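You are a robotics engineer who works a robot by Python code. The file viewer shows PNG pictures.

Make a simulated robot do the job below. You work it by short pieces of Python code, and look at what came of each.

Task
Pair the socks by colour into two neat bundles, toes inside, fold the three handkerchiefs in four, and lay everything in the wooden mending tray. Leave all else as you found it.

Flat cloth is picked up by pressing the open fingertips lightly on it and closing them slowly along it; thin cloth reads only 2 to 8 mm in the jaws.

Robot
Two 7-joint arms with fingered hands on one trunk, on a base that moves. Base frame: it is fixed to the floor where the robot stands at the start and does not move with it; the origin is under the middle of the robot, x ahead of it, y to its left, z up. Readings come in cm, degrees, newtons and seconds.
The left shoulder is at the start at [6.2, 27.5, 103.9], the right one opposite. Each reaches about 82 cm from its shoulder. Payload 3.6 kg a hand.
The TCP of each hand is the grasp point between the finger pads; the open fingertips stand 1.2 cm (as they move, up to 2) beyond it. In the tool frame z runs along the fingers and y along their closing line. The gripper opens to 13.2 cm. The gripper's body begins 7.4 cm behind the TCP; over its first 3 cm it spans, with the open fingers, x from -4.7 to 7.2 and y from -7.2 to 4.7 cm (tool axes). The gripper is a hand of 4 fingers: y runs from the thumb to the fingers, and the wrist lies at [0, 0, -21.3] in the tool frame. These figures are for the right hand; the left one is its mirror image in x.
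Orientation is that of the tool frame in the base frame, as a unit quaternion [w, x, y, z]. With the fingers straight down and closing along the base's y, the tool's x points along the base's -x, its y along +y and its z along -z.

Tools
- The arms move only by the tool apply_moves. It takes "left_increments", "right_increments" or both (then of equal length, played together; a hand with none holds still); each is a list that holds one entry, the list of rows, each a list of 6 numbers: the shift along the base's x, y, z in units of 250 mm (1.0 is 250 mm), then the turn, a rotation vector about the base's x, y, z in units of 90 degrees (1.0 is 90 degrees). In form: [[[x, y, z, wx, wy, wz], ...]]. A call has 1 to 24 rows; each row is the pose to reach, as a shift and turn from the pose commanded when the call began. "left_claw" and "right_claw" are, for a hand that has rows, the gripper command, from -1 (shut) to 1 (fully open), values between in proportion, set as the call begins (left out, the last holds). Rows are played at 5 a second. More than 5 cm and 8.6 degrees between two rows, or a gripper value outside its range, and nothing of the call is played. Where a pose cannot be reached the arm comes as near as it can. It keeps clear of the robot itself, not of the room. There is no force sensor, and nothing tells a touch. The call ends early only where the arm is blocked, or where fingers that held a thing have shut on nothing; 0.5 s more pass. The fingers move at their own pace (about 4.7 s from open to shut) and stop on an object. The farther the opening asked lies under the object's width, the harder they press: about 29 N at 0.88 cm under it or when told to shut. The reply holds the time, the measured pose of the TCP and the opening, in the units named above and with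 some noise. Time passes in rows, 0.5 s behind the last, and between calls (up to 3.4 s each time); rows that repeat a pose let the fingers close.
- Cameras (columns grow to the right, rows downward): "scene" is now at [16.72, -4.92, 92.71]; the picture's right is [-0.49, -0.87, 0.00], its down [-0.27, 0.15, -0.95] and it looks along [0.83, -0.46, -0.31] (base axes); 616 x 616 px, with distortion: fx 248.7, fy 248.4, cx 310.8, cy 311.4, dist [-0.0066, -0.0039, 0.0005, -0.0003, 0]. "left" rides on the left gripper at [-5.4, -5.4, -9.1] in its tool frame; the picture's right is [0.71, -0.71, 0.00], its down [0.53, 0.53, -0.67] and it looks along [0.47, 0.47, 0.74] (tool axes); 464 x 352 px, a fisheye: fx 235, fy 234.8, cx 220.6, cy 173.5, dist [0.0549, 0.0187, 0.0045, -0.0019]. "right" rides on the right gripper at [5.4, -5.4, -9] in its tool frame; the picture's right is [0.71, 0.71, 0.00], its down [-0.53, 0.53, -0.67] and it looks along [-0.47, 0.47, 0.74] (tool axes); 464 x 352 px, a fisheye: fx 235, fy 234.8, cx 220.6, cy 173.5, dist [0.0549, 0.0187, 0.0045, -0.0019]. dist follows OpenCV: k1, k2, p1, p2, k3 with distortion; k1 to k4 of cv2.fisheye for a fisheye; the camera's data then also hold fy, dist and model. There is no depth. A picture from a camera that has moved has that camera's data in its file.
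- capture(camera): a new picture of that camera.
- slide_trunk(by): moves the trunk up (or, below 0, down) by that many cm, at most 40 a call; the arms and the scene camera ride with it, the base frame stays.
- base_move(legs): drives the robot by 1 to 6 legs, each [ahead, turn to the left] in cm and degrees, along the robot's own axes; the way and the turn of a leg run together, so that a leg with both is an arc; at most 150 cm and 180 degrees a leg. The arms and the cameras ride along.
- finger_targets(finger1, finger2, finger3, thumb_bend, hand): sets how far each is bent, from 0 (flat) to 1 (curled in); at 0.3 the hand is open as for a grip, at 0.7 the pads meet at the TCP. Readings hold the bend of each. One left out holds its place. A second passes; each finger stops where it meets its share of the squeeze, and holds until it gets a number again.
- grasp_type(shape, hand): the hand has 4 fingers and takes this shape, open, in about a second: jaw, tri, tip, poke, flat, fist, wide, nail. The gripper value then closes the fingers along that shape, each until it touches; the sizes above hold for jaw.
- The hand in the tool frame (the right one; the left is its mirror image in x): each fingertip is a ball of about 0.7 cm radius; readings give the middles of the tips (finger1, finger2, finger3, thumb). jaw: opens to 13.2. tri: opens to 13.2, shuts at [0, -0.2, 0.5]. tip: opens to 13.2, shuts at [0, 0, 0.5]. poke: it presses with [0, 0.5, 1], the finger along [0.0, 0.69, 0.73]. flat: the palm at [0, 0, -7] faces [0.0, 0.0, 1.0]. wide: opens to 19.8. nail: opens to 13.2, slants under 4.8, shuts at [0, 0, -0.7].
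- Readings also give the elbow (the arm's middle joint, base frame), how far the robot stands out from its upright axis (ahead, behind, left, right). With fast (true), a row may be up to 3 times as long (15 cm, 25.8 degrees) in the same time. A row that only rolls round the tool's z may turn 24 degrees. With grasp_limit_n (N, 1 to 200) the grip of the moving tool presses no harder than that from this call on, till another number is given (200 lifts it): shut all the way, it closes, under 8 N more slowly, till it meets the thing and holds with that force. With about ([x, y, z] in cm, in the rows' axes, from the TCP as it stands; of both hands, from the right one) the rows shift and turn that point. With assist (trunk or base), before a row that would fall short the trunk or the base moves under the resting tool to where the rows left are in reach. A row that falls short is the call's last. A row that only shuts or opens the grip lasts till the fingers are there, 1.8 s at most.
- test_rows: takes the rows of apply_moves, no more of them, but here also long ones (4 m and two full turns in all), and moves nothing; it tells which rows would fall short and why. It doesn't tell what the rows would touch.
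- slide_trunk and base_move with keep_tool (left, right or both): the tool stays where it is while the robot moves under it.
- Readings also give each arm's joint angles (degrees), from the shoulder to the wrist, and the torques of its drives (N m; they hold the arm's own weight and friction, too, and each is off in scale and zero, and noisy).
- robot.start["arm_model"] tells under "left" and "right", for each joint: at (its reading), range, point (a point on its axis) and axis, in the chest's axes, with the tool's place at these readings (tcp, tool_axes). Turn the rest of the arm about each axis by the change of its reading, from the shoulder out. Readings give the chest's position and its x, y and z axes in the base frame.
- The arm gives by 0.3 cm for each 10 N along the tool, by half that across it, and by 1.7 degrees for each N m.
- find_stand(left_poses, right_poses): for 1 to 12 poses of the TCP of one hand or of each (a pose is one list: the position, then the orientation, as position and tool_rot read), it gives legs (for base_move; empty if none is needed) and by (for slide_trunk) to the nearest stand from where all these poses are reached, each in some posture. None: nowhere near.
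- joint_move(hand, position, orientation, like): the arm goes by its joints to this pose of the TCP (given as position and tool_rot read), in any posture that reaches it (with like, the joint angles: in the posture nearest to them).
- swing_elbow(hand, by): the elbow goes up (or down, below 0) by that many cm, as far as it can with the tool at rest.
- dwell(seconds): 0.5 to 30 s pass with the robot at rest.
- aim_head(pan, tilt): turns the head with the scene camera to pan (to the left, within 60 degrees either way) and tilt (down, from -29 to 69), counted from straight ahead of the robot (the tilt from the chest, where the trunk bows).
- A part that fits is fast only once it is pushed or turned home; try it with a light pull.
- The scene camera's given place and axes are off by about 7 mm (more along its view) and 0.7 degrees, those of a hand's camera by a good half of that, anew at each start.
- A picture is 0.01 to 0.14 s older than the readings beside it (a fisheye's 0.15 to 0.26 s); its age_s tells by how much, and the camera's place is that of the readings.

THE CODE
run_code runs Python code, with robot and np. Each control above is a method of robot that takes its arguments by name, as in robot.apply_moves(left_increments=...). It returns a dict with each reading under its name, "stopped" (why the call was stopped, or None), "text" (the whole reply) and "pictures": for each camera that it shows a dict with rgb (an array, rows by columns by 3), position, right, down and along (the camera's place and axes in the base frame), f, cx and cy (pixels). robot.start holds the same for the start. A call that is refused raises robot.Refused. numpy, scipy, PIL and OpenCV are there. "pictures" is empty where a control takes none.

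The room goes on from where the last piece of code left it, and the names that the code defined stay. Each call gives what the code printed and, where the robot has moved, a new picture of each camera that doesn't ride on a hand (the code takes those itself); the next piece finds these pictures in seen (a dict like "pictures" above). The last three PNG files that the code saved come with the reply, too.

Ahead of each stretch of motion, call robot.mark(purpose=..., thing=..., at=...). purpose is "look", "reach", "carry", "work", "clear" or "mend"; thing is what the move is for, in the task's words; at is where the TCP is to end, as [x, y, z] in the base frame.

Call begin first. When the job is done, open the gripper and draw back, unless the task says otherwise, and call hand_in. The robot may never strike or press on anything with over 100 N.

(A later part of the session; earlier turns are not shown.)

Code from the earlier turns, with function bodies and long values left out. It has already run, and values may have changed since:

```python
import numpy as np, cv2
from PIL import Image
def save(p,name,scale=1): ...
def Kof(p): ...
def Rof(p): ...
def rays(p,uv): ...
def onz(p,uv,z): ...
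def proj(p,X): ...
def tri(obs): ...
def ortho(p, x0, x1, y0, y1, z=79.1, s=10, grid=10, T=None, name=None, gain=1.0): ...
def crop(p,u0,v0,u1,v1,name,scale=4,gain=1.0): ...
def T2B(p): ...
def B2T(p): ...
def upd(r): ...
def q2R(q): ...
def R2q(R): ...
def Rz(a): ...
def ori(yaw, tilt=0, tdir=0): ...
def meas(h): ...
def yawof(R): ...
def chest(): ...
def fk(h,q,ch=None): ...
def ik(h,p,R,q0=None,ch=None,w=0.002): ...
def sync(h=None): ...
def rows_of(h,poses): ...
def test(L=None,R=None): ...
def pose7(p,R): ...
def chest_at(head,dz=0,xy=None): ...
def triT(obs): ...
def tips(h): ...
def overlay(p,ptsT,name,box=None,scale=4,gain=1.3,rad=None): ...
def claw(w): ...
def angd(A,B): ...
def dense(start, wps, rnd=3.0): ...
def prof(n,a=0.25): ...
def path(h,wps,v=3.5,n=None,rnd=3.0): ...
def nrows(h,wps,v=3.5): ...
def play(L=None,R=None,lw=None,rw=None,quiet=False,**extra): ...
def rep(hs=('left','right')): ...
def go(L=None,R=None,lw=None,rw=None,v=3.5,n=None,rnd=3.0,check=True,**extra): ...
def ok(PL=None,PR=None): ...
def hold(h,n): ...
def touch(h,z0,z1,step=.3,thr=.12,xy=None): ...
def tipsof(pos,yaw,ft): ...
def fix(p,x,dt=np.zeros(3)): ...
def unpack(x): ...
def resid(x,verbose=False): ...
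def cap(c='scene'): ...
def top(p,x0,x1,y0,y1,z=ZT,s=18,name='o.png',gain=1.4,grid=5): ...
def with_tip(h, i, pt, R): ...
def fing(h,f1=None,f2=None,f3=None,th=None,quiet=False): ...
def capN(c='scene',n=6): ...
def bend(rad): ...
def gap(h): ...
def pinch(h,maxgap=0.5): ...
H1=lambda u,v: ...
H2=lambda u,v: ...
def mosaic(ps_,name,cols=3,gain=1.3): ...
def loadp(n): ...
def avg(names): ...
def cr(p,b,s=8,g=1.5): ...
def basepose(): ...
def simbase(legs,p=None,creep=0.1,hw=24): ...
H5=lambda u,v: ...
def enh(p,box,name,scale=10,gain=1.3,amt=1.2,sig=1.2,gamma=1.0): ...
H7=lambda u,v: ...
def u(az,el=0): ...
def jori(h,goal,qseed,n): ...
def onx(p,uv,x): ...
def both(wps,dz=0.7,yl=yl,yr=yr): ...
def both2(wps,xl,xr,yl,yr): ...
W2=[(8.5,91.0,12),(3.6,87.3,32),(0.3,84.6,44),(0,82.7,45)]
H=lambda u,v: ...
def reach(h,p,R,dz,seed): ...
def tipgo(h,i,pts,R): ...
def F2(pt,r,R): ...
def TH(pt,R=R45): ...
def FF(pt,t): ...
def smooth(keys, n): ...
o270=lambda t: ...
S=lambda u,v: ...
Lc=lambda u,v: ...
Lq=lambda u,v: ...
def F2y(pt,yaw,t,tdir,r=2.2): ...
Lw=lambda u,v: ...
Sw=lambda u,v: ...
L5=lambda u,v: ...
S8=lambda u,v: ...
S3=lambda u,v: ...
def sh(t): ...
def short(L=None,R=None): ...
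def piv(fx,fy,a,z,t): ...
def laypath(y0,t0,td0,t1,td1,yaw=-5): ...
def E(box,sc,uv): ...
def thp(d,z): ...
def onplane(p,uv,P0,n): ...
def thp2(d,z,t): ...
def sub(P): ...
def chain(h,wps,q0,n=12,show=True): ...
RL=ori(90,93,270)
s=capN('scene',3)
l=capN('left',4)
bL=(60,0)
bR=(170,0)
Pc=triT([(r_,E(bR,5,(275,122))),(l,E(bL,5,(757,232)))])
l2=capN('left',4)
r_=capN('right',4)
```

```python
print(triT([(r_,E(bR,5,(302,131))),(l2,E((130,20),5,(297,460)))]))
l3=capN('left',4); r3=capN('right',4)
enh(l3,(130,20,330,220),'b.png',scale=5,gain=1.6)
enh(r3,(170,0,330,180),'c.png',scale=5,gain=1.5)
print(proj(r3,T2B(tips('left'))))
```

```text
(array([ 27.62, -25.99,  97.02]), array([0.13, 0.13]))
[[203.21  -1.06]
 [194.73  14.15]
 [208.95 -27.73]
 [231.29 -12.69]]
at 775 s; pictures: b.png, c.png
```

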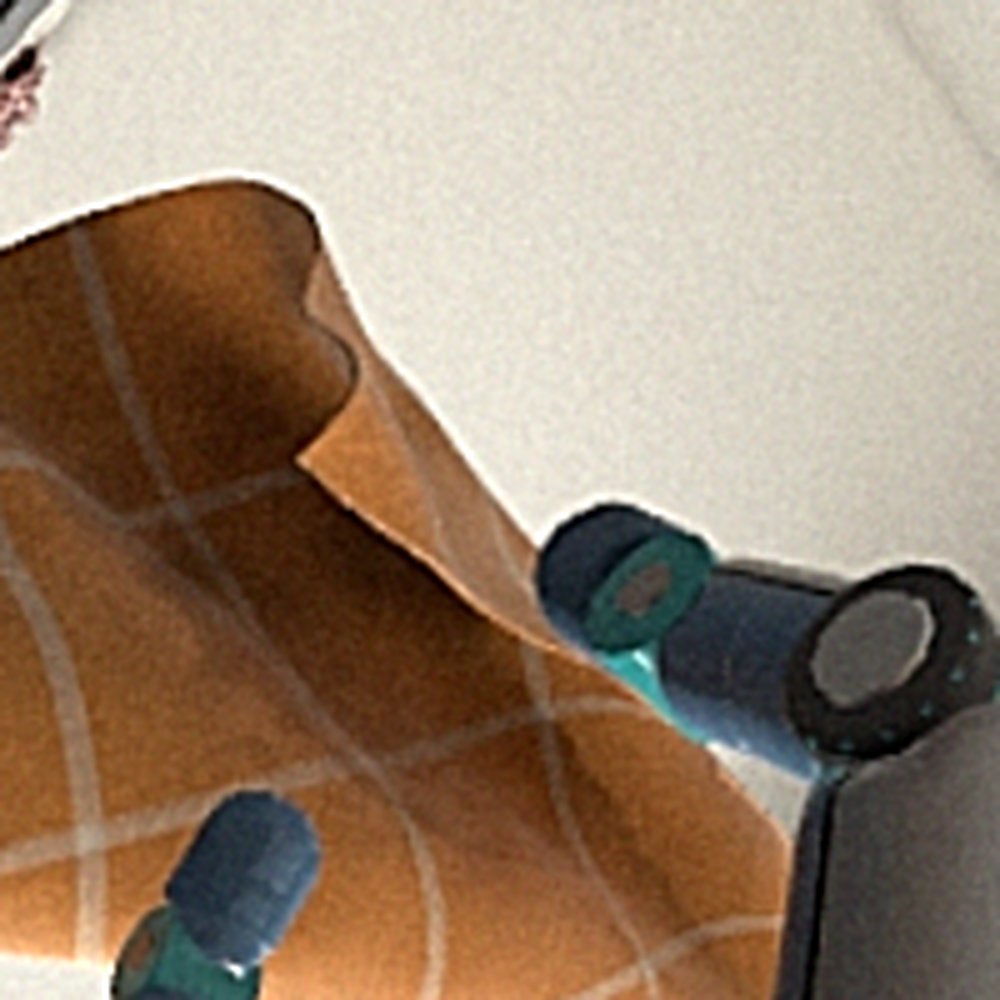

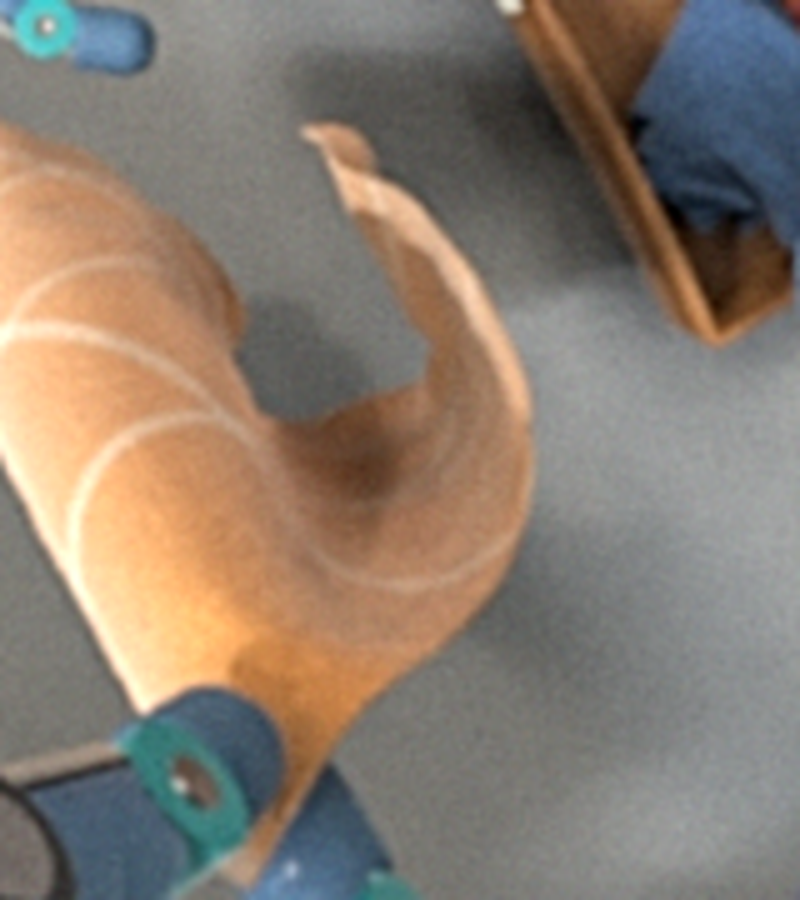

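```python
go(L=[([28.0,-27.8,98.9],RL)],v=1.8)
l3=capN('left',3); enh(l3,(130,60,330,260),'a.png',scale=5,gain=1.6)
play(L=hold('left',8),lw=0)
l3=capN('left',4); r3=capN('right',4)
enh(l3,(130,60,330,260),'b.png',scale=5,gain=1.6)
enh(r3,(170,0,330,180),'c.png',scale=5,gain=1.5)
```

```text
t=776.8 left p=[ 27.97 -27.85  98.93] err=[-0.03 -0.05  0.03] aerr=0.1 yaw=90 w=3.92 bend=[0.05, 0.58, 0.05, 0.58] tips=[-0.02, 2.72, 0.63],[-0.01, -2.66, 0.51]
     q=[55.3, 7.5, -62.3, 38.0, -13.8, 54.9, -27.7] tq=[12.92, 1.9, 3.56, 3.72, 0.4, 0.01, 0.06]
t=781.4 left p=[ 27.94 -27.81  98.91] err=[-0.06 -0.01  0.01] aerr=0.1 yaw=90 w=0.0 bend=[0.27, 0.67, 0.26, 0.7] tips=[0.05, 0.51, 0.89],[0.03, -0.43, 0.57]
     q=[55.2, 7.6, -62.4, 38.3, -13.9, 54.8, -27.7] tq=[13.29, 1.39, 3.47, 3.43, 0.42, 0.12, -0.02]
at 782 s; pictures: scene, a.png, b.png, c.png
```

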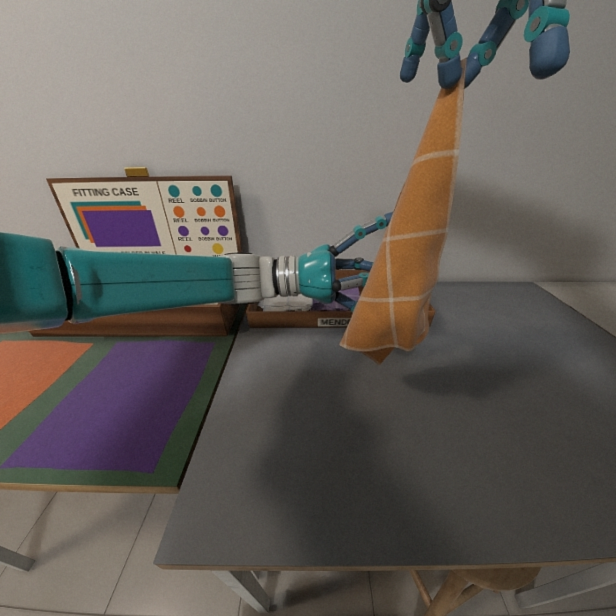

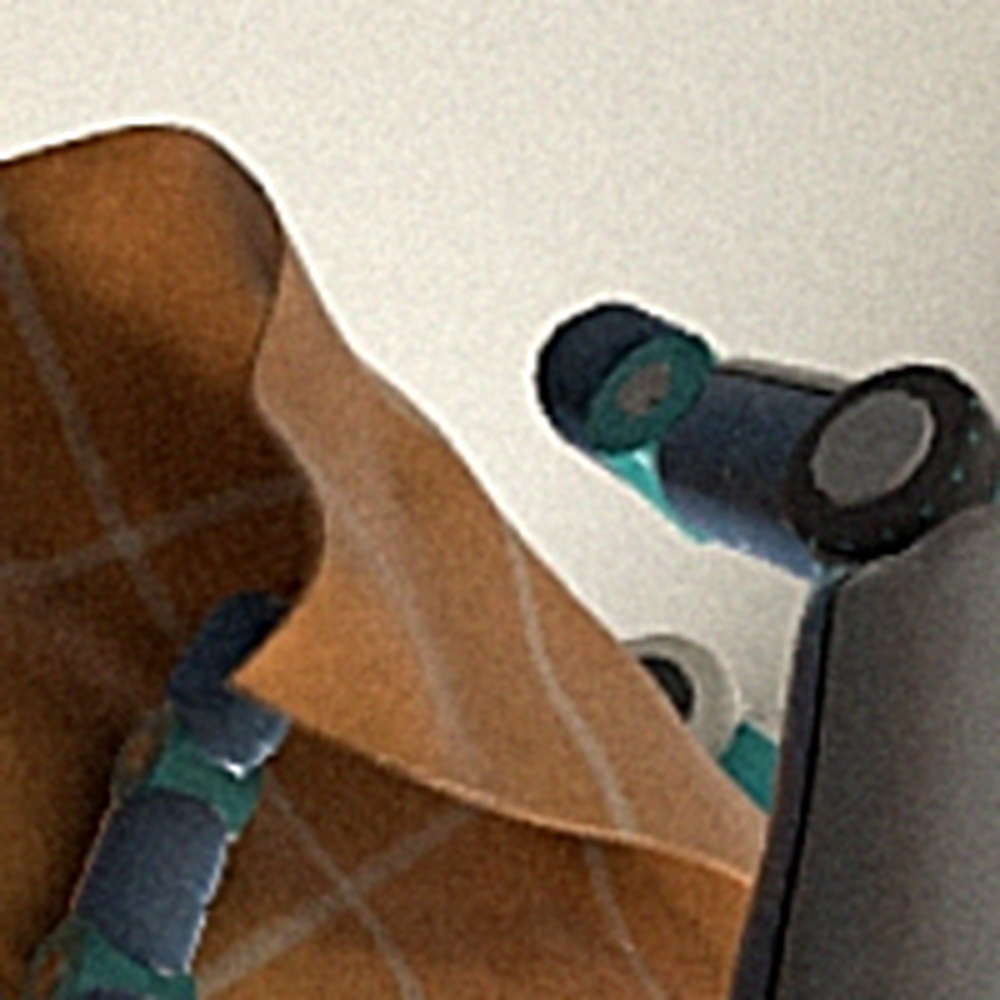

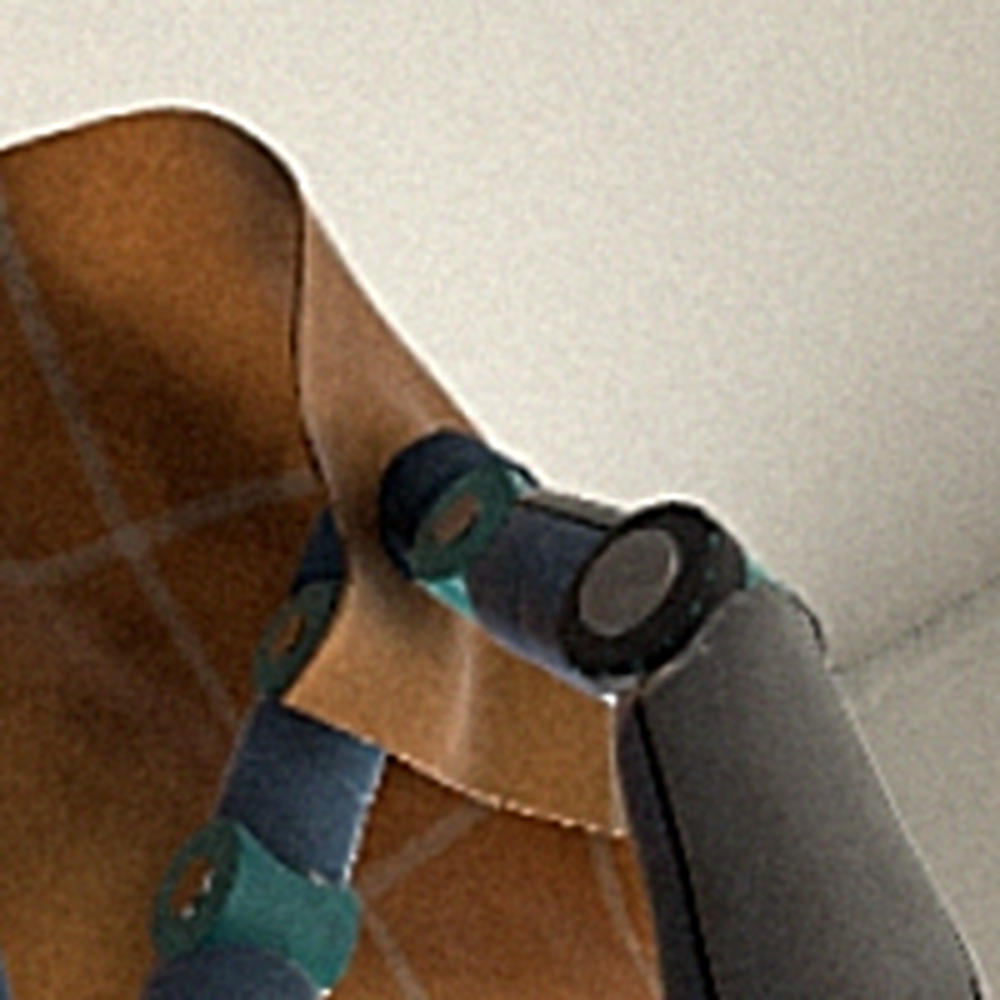

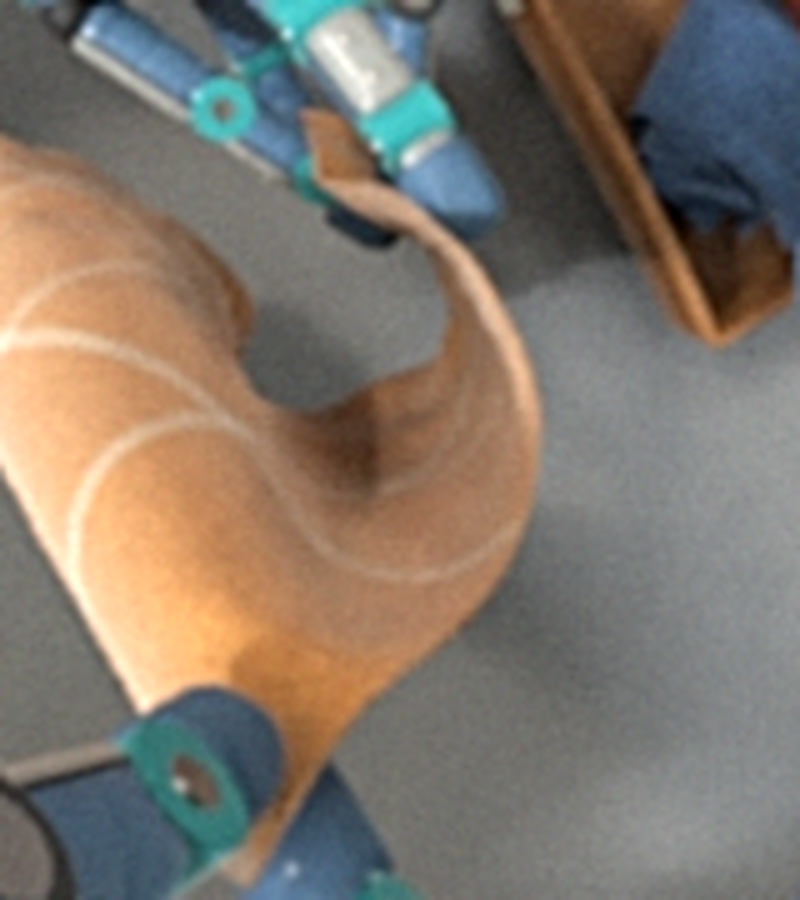

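```python
p,R=meas('left'); X=onplane(l3,[E((130,60),5,q) for q in [(285,703),(340,540),(480,797),(620,832)]],p,R[:,1]); print(np.round((X-p)@R,1))
robot.mark(purpose='work',thing='orange handkerchief',at=list(T2B([24,-6.3,109])))
KL=smooth([[0,28,-27.8,98.9,93],[1,25.8,-19.5,102,75],[2,24.5,-11,106.5,36],[3,24,-6.3,109,0]],26)
KR=smooth([[0,21,-28,120,190,8],[1,22,-28,118,212,5],[2,23.3,-28,113.3,245,2],[3,24,-28,109.3,270,0]],26)
PL=[([x,y_,z],ori(90,t,270)) for x,y_,z,t in KL]; PR=[([x,y_,z],ori(a,t,0)) for x,y_,z,a,t in KR]
d=[np.linalg.norm(np.array(a[0])+a[1][:,2]*.6-np.array(b[0])-b[1][:,2]*.6) for a,b in zip(PL,PR)]; print(np.round(d,1))
if ok(PL,PR) and max(d)<22.1:
    play(PL,PR)
    s=capN('scene',3); enh(s,(170,120,470,420),'a.png',scale=4,gain=1.6)
```

```text
[[-1.4 -0.  -2.8]
 [-1.   0.  -0.4]
 [ 0.9  0.  -2.5]
 [ 3.2  0.  -1.8]]
[21.4 21.2 20.9 20.5 20.  19.5 18.9 18.4 18.  17.7 17.4 17.1 17.  17.1
 17.4 17.8 18.2 18.7 19.2 19.8 20.3 20.7 21.1 21.4 21.6 21.7]
t=788.5 left p=[ 23.99  -6.26 109.06] err=[-0.01  0.04  0.06] aerr=0.2 yaw=90 w=0.0 bend=[0.28, 0.67, 0.28, 0.7] tips=[0.05, 0.51, 0.89],[-0.07, -0.31, 0.65]
     q=[125.7, 30.8, -130.2, 89.9, -39.3, 51.6, 48.6] tq=[12.66, 4.51, 3.13, -2.31, -0.05, -0.14, -0.06]
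t=788.5 right p=[ 24.05 -27.97 109.47] err=[0.05 0.03 0.17] aerr=0.5 yaw=-90 w=0.0 bend=[0.28, 0.68, 0.19, 0.7] tips=[0.03, 0.81, 0.64],[-0.04, -0.18, 0.62]
     q=[85.7, 39.1, -69.9, 90.4, -87.5, 92.0, -111.6] tq=[12.05, 3.71, 5.56, 0.07, 0.03, -0.01, 0.06]
at 789 s; pictures: scene, a.png
```

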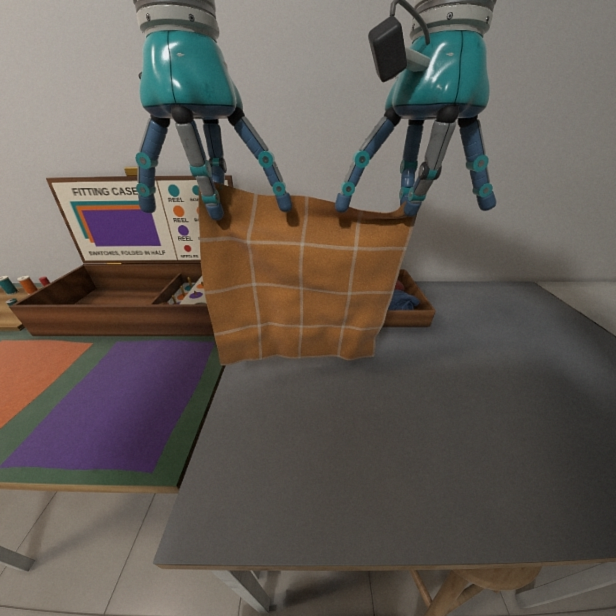

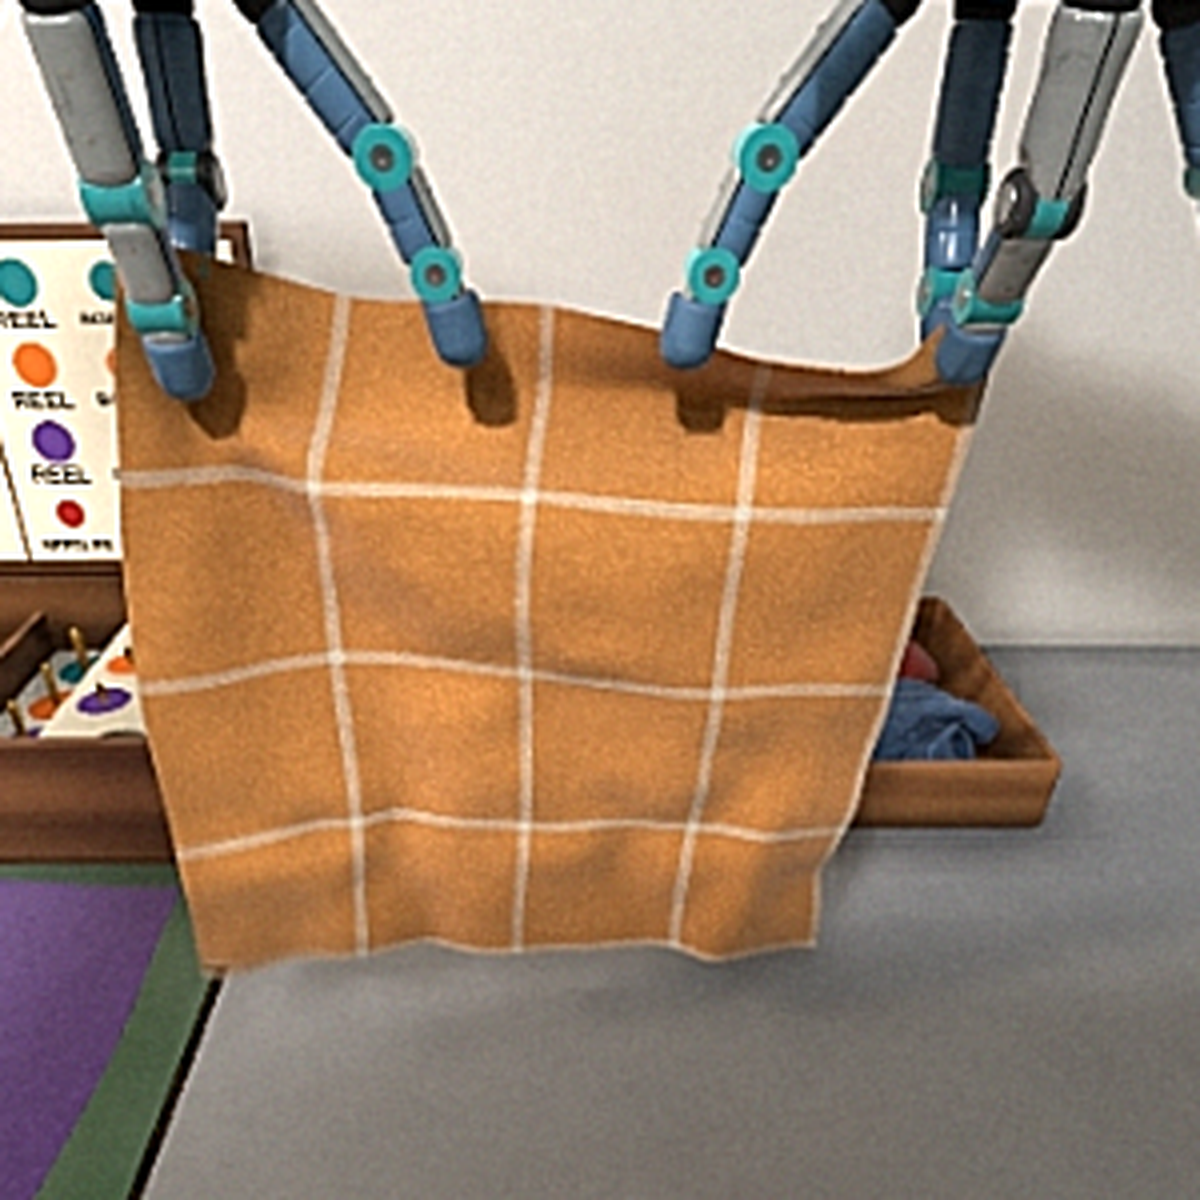

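```python
yl,yr=-12.5,-34.3
def pair(x,z,dz=1.7): return ([x,yl,z],ori(90,0,0)),([x,yr,z+dz],ori(270,0,0))
WA=[pair(15.5,107.0),pair(13.3,105.4),pair(14.8,102.9),pair(20.5,97.4),pair(26.2,91.8)]
WA[0]=(([16,-11.5,107.0],ori(90,0,0)),([16,-33.3,108.6],ori(270,0,0)))
PL=path('left',[w[0] for w in WA],v=1.7,rnd=1.5); n=len(PL); PR=path('right',[w[1] for w in WA],n=n,rnd=1.5)
futL=[([17+dx,yl,z],ori(90,t,0)) for dx,z,t in W2]; futR=[([15+dx,yr,z+0.3],ori(270,t*37/45,0)) for dx,z,t in W2]
print(n,short(L=PL[::2]+futL,R=PR[::2]+futR))
d=[np.linalg.norm(np.array(a[0])-np.array(b[0])) for a,b in zip(PL,PR)]; print(np.round(d,1))
```

```text
24 ok
[21.7 21.7 21.7 21.8 21.8 21.8 21.9 21.9 21.9 21.9 21.9 21.9 21.9 21.9
 21.9 21.9 21.9 21.9 21.9 21.9 21.9 21.9 21.9 21.9]
at 789 s; pictures: scene
```

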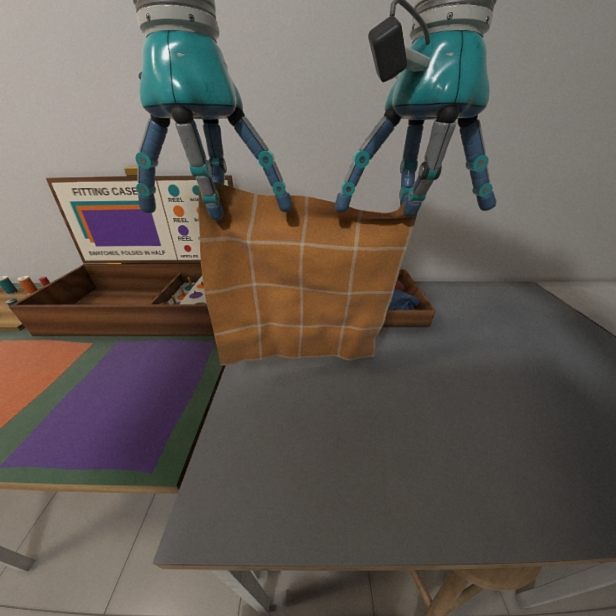

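```python
robot.mark(purpose='work',thing='orange handkerchief',at=list(T2B([26.2,yr,93.5])))
go(L=[w[0] for w in WA[:2]],R=[w[1] for w in WA[:2]],v=1.9,rnd=1.5)
s=capN('scene',3); enh(s,(200,170,560,480),'a.png',scale=4,gain=1.7)
r_=capN('right',3); l=capN('left',3)
Image.fromarray(np.clip(np.hstack([l['rgb'],r_['rgb']])*1.5,0,255).astype(np.uint8)).resize((1856,704),Image.LANCZOS).save('b.png')
```

```text
t=791.5 left p=[ 13.16 -12.51 105.41] err=[-0.14 -0.01  0.01] aerr=0.3 yaw=90 w=0.0 bend=[0.28, 0.67, 0.28, 0.7] tips=[0.05, 0.51, 0.89],[-0.07, -0.31, 0.65]
     q=[133.8, 20.6, -129.5, 107.7, -40.0, 35.7, 67.4] tq=[10.58, 6.52, 2.95, -1.8, -0.06, -0.12, 0.05]
t=791.5 right p=[ 13.31 -34.35 107.25] err=[ 0.01 -0.05  0.15] aerr=0.4 yaw=-90 w=0.0 bend=[0.28, 0.68, 0.19, 0.7] tips=[0.03, 0.81, 0.64],[-0.04, -0.18, 0.62]
     q=[78.8, 55.9, -69.6, 122.2, -88.3, 88.4, -97.6] tq=[9.71, 3.52, 4.97, -0.11, 0.12, 0.02, 0.03]
at 792 s; pictures: scene, a.png, b.png
```

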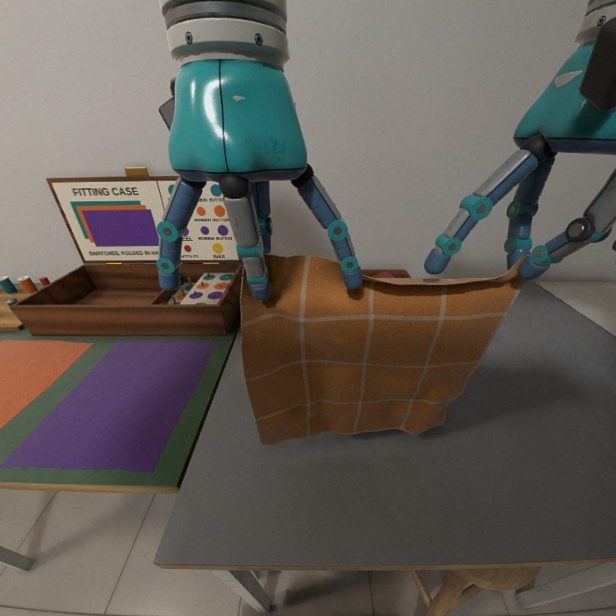

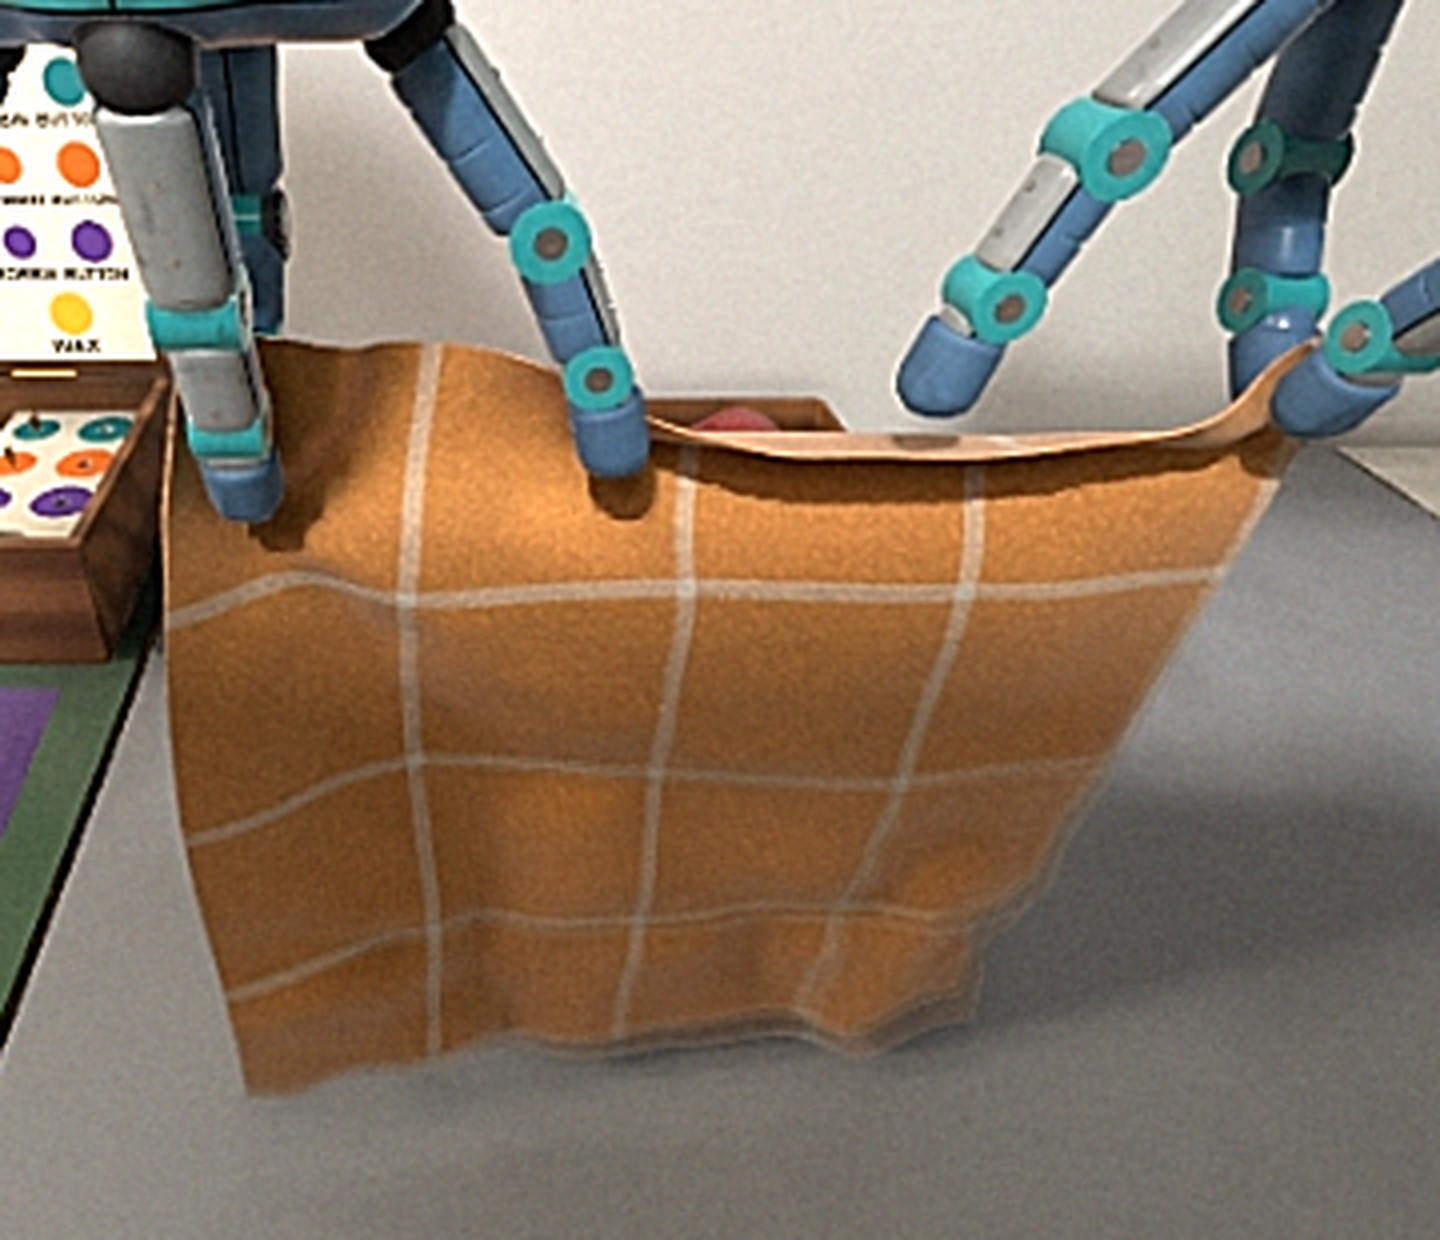

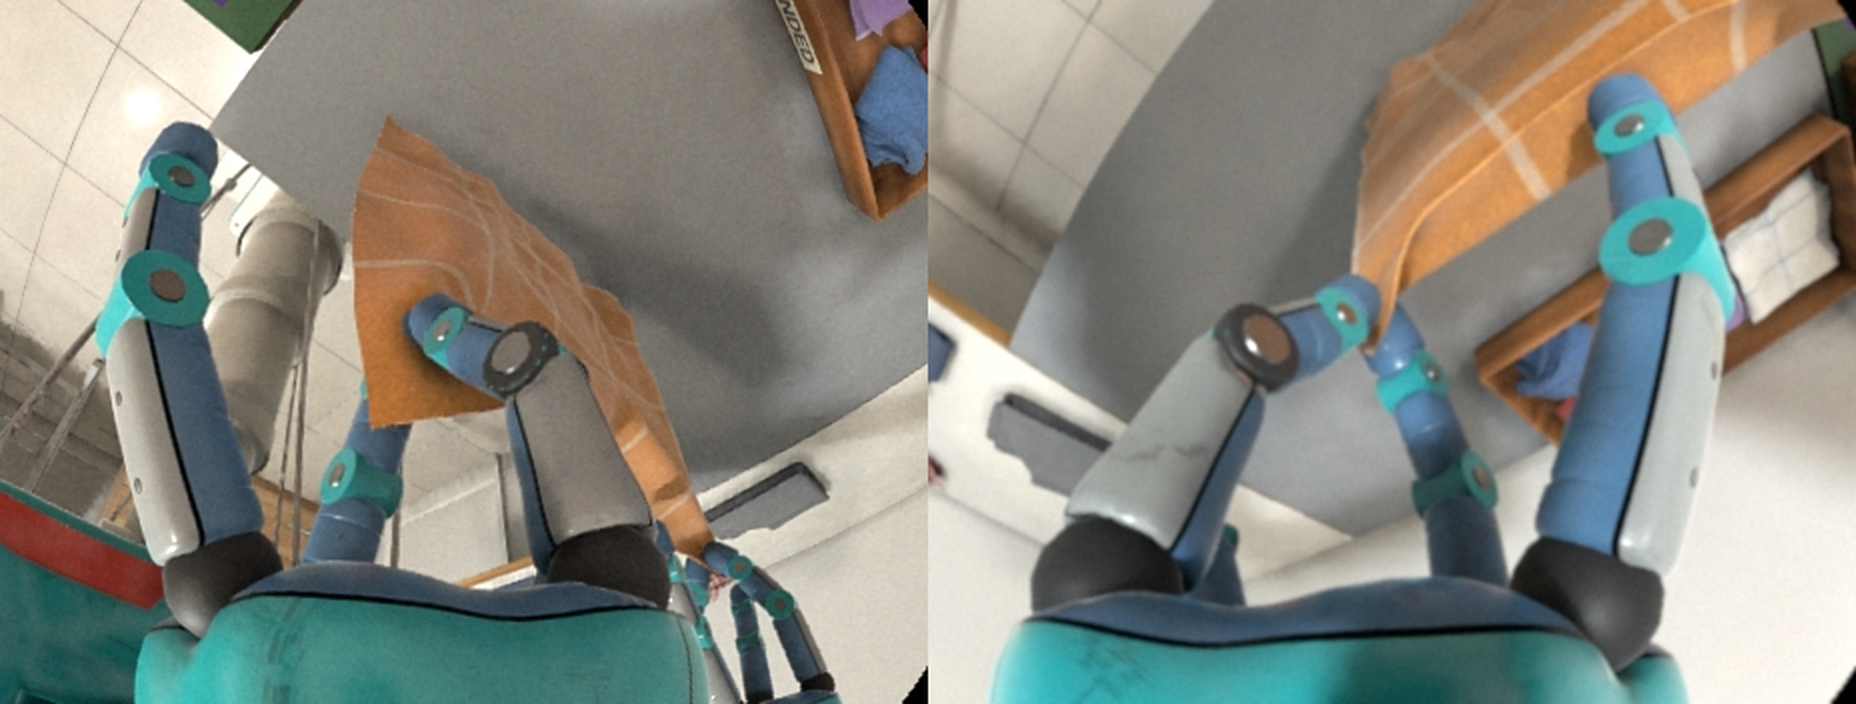

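```python
WB=[pair(14.0,103.6),pair(17.3,101.6),pair(22.0,97.1),pair(27.4,91.8)]
go(L=[w[0] for w in WB],R=[w[1] for w in WB],v=1.6,rnd=1.5)
s=capN('scene',6); top(s,4,40,-44,-2,s=24,name='c.png',gain=1.7,z=80.2)
r_=capN('right',3); l=capN('left',3)
Image.fromarray(np.clip(np.hstack([l['rgb'],r_['rgb']])*1.5,0,255).astype(np.uint8)).resize((1856,704),Image.LANCZOS).save('b.png')
```

```text
t=795.9 left p=[ 27.31 -12.51  91.77] err=[-0.09 -0.01 -0.03] aerr=0.2 yaw=90 w=0.0 bend=[0.28, 0.67, 0.28, 0.7] tips=[0.05, 0.51, 0.89],[-0.07, -0.31, 0.65]
     q=[101.7, 10.3, -129.1, 62.8, -45.8, 47.7, 50.2] tq=[15.16, 5.59, 2.89, -1.87, -0.08, -0.24, 0.07]
t=795.9 right p=[ 27.38 -34.26  93.62] err=[-0.02  0.04  0.12] aerr=0.4 yaw=-90 w=0.0 bend=[0.28, 0.68, 0.19, 0.7] tips=[0.03, 0.81, 0.64],[-0.04, -0.18, 0.62]
     q=[70.9, 38.8, -77.0, 80.6, -98.7, 77.9, -124.1] tq=[11.46, 4.5, 5.1, 0.71, 0.04, -0.11, -0.01]
at 796 s; pictures: scene, c.png, b.png
```

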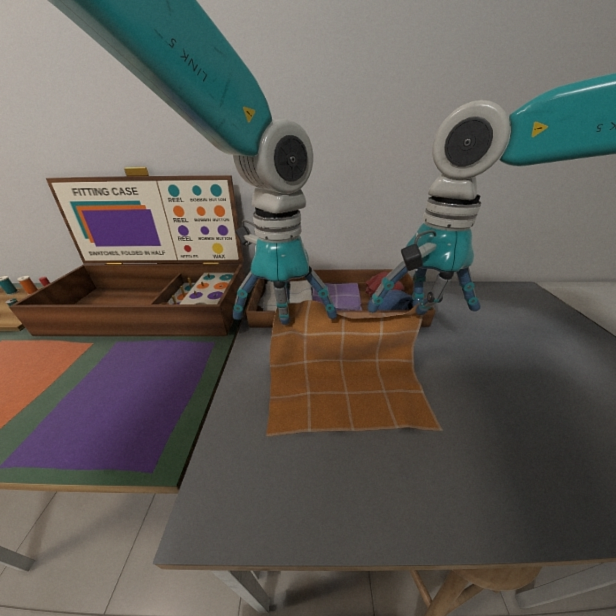

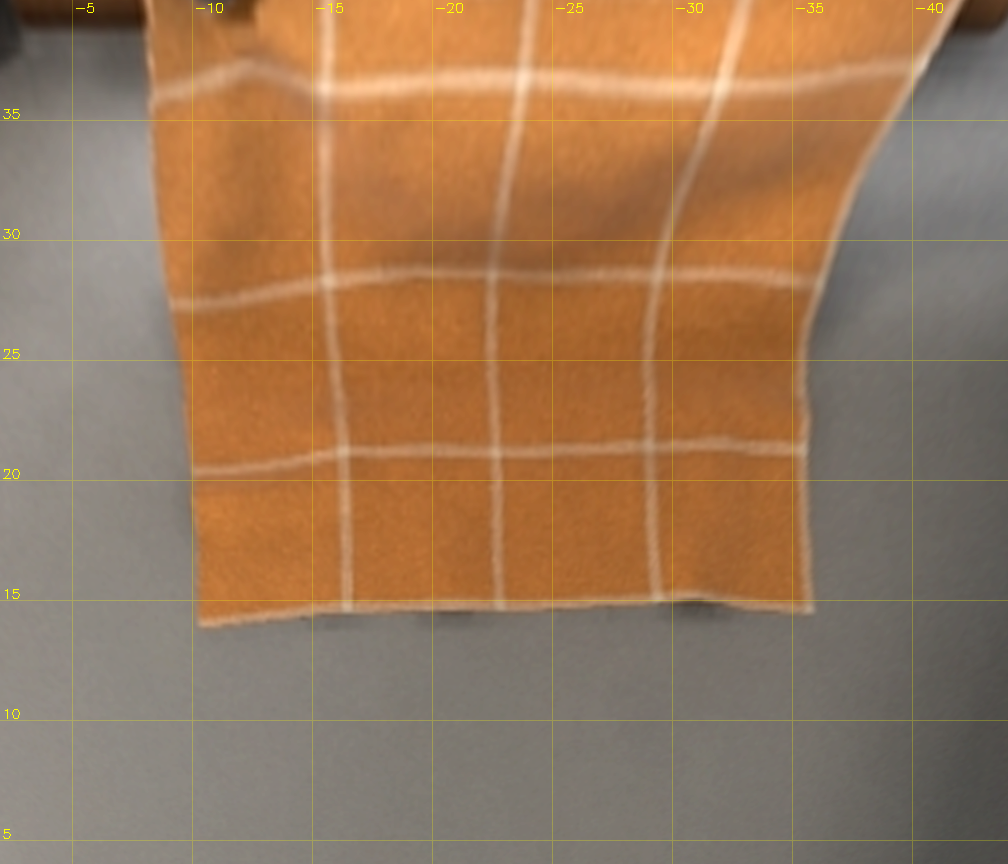

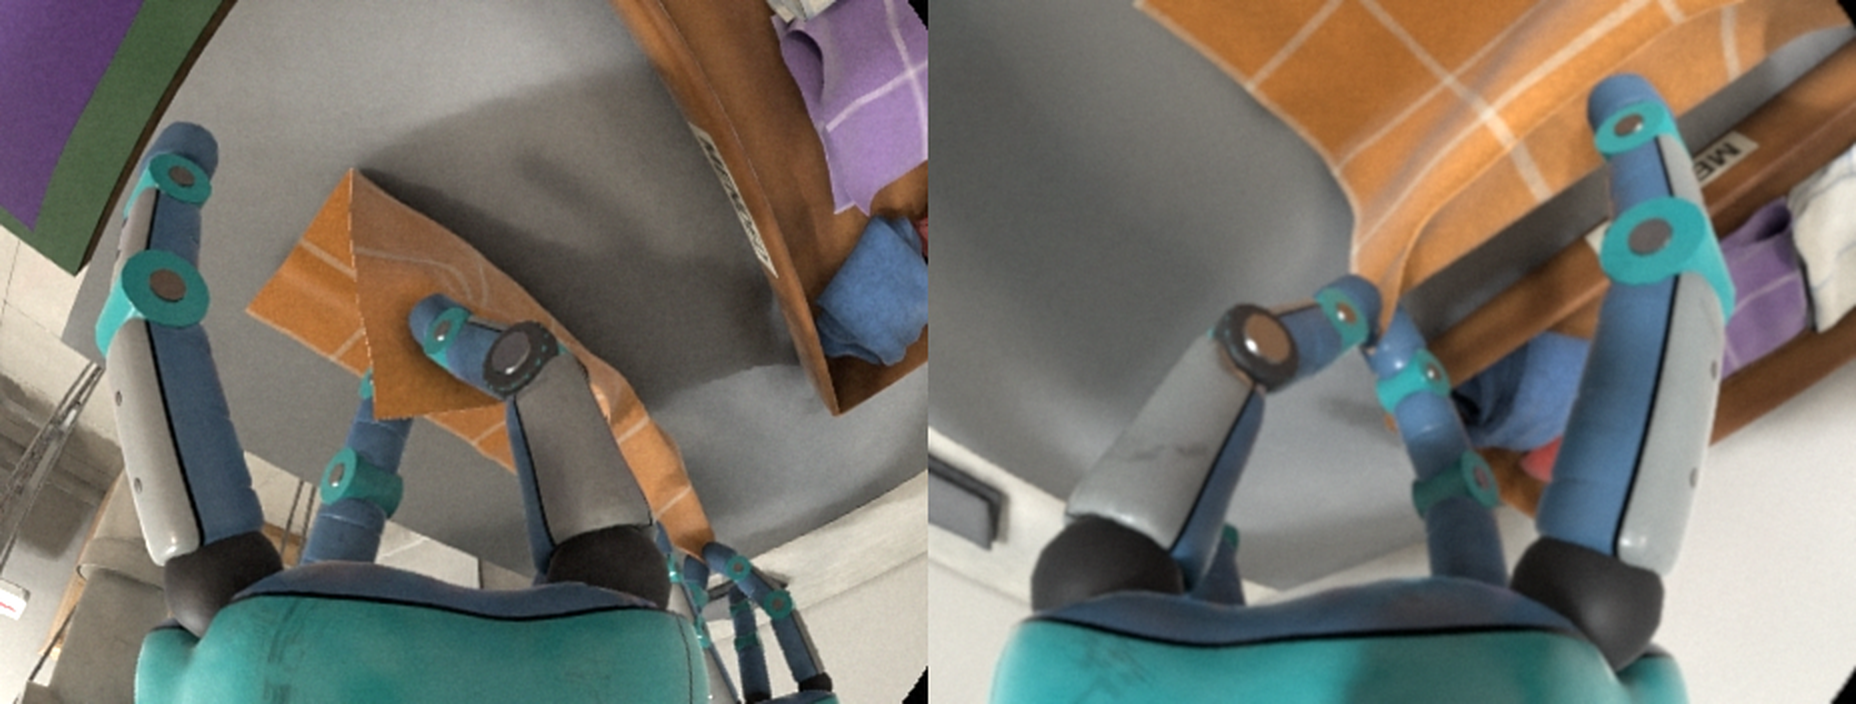

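```python
robot.mark(purpose='work',thing='orange handkerchief',at=list(T2B([16,-34.3,82.9])))
WL=[([25.6,-12.3,90.4],ori(90,12,0)),([21.0,-12.1,86.9],ori(90,32,0)),([17.6,-12.0,84.4],ori(90,44,0)),([17.4,-12.0,82.7],ori(90,45,0))]
WR=[([25.4,-34.3,92.4],ori(270,10,0)),([20.0,-34.3,88.3],ori(270,26,0)),([16.1,-34.3,85.0],ori(270,36,0)),([16.0,-34.3,83.0],ori(270,37,0))]
go(L=WL,R=WR,v=2.0,rnd=1.5)
s=capN('scene',6); top(s,4,40,-44,-2,s=24,name='c.png',gain=1.7,z=80.4)
r_=capN('right',4); l=capN('left',4)
Image.fromarray(np.clip(np.hstack([l['rgb'],r_['rgb']])*1.7,0,255).astype(np.uint8)).resize((1856,704),Image.LANCZOS).save('b.png')
```

```text
t=800.6 left p=[ 17.3  -12.08  82.74] err=[-0.1  -0.08  0.04] aerr=0.2 yaw=90 w=0.0 bend=[0.28, 0.66, 0.28, 0.7] tips=[0.07, 0.56, 1.02],[0.04, -0.09, 0.47]
     q=[80.1, 8.4, -124.3, 99.1, -156.0, 76.4, 141.9] tq=[10.36, 2.84, 3.91, 1.86, -0.36, 0.3, 0.08]
t=800.6 right p=[ 16.01 -34.3   83.17] err=[ 0.01 -0.    0.17] aerr=0.6 yaw=-90 w=0.0 bend=[0.28, 0.69, 0.19, 0.7] tips=[-0.01, 0.7, 0.76],[-0.04, -0.18, 0.62]
     q=[82.8, 27.9, -132.1, 115.0, -163.5, 66.9, -35.7] tq=[10.04, 3.55, 2.79, 1.49, -0.06, 0.31, -0.04]
at 801 s; pictures: scene, c.png, b.png
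```

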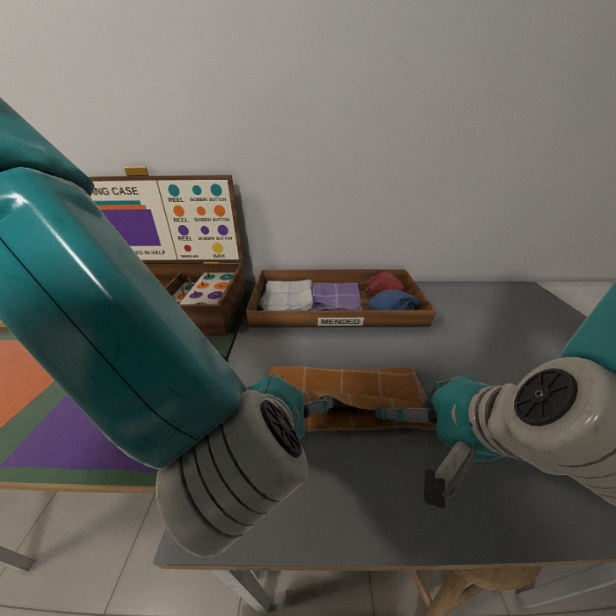

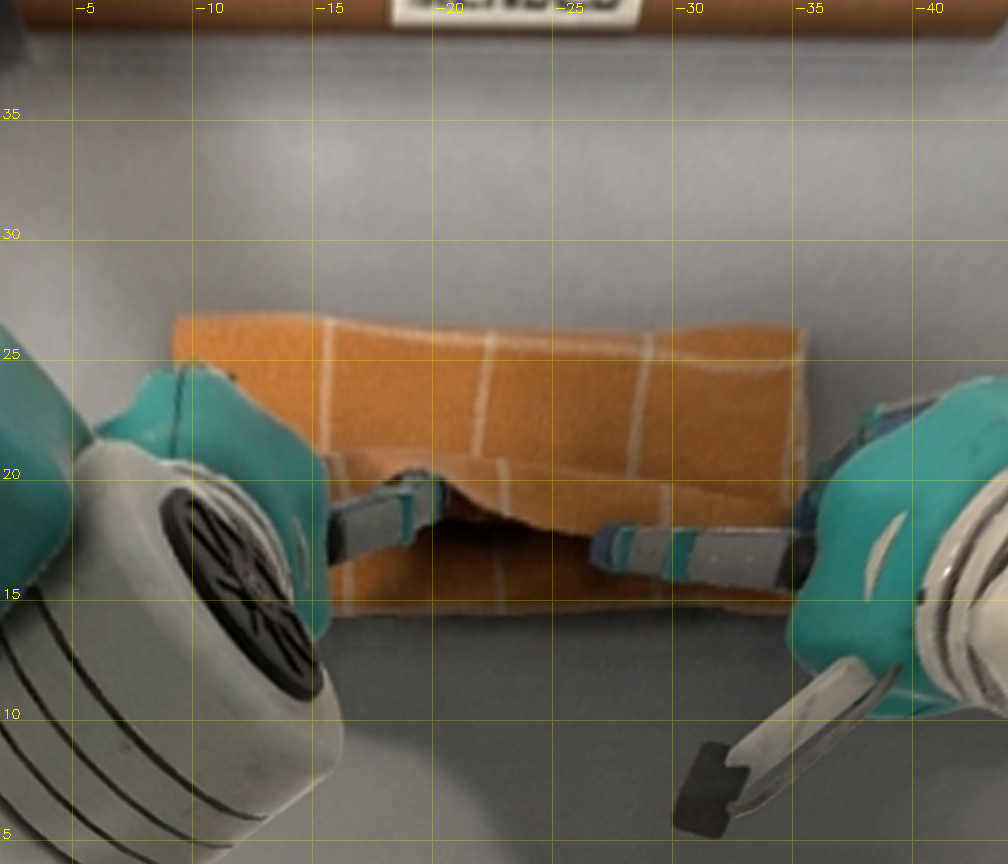

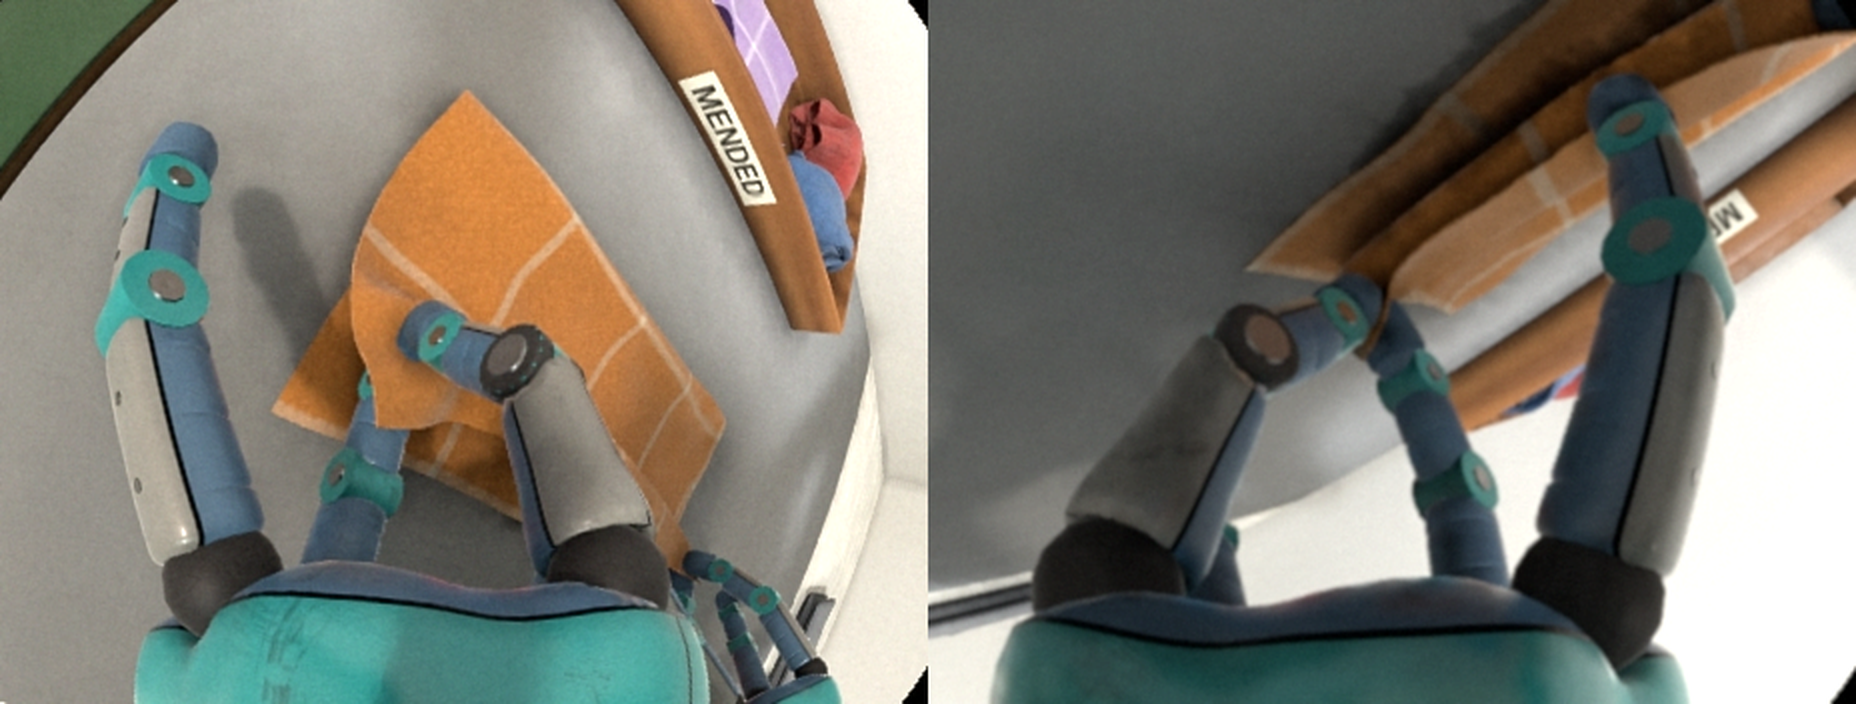

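```python
enh(s,(270,355,450,445),'a.png',scale=8,gain=2.2)
enh(r_,(140,0,464,200),'b.png',scale=4,gain=2.4)
```

```text
at 801 s; pictures: a.png, b.png
```

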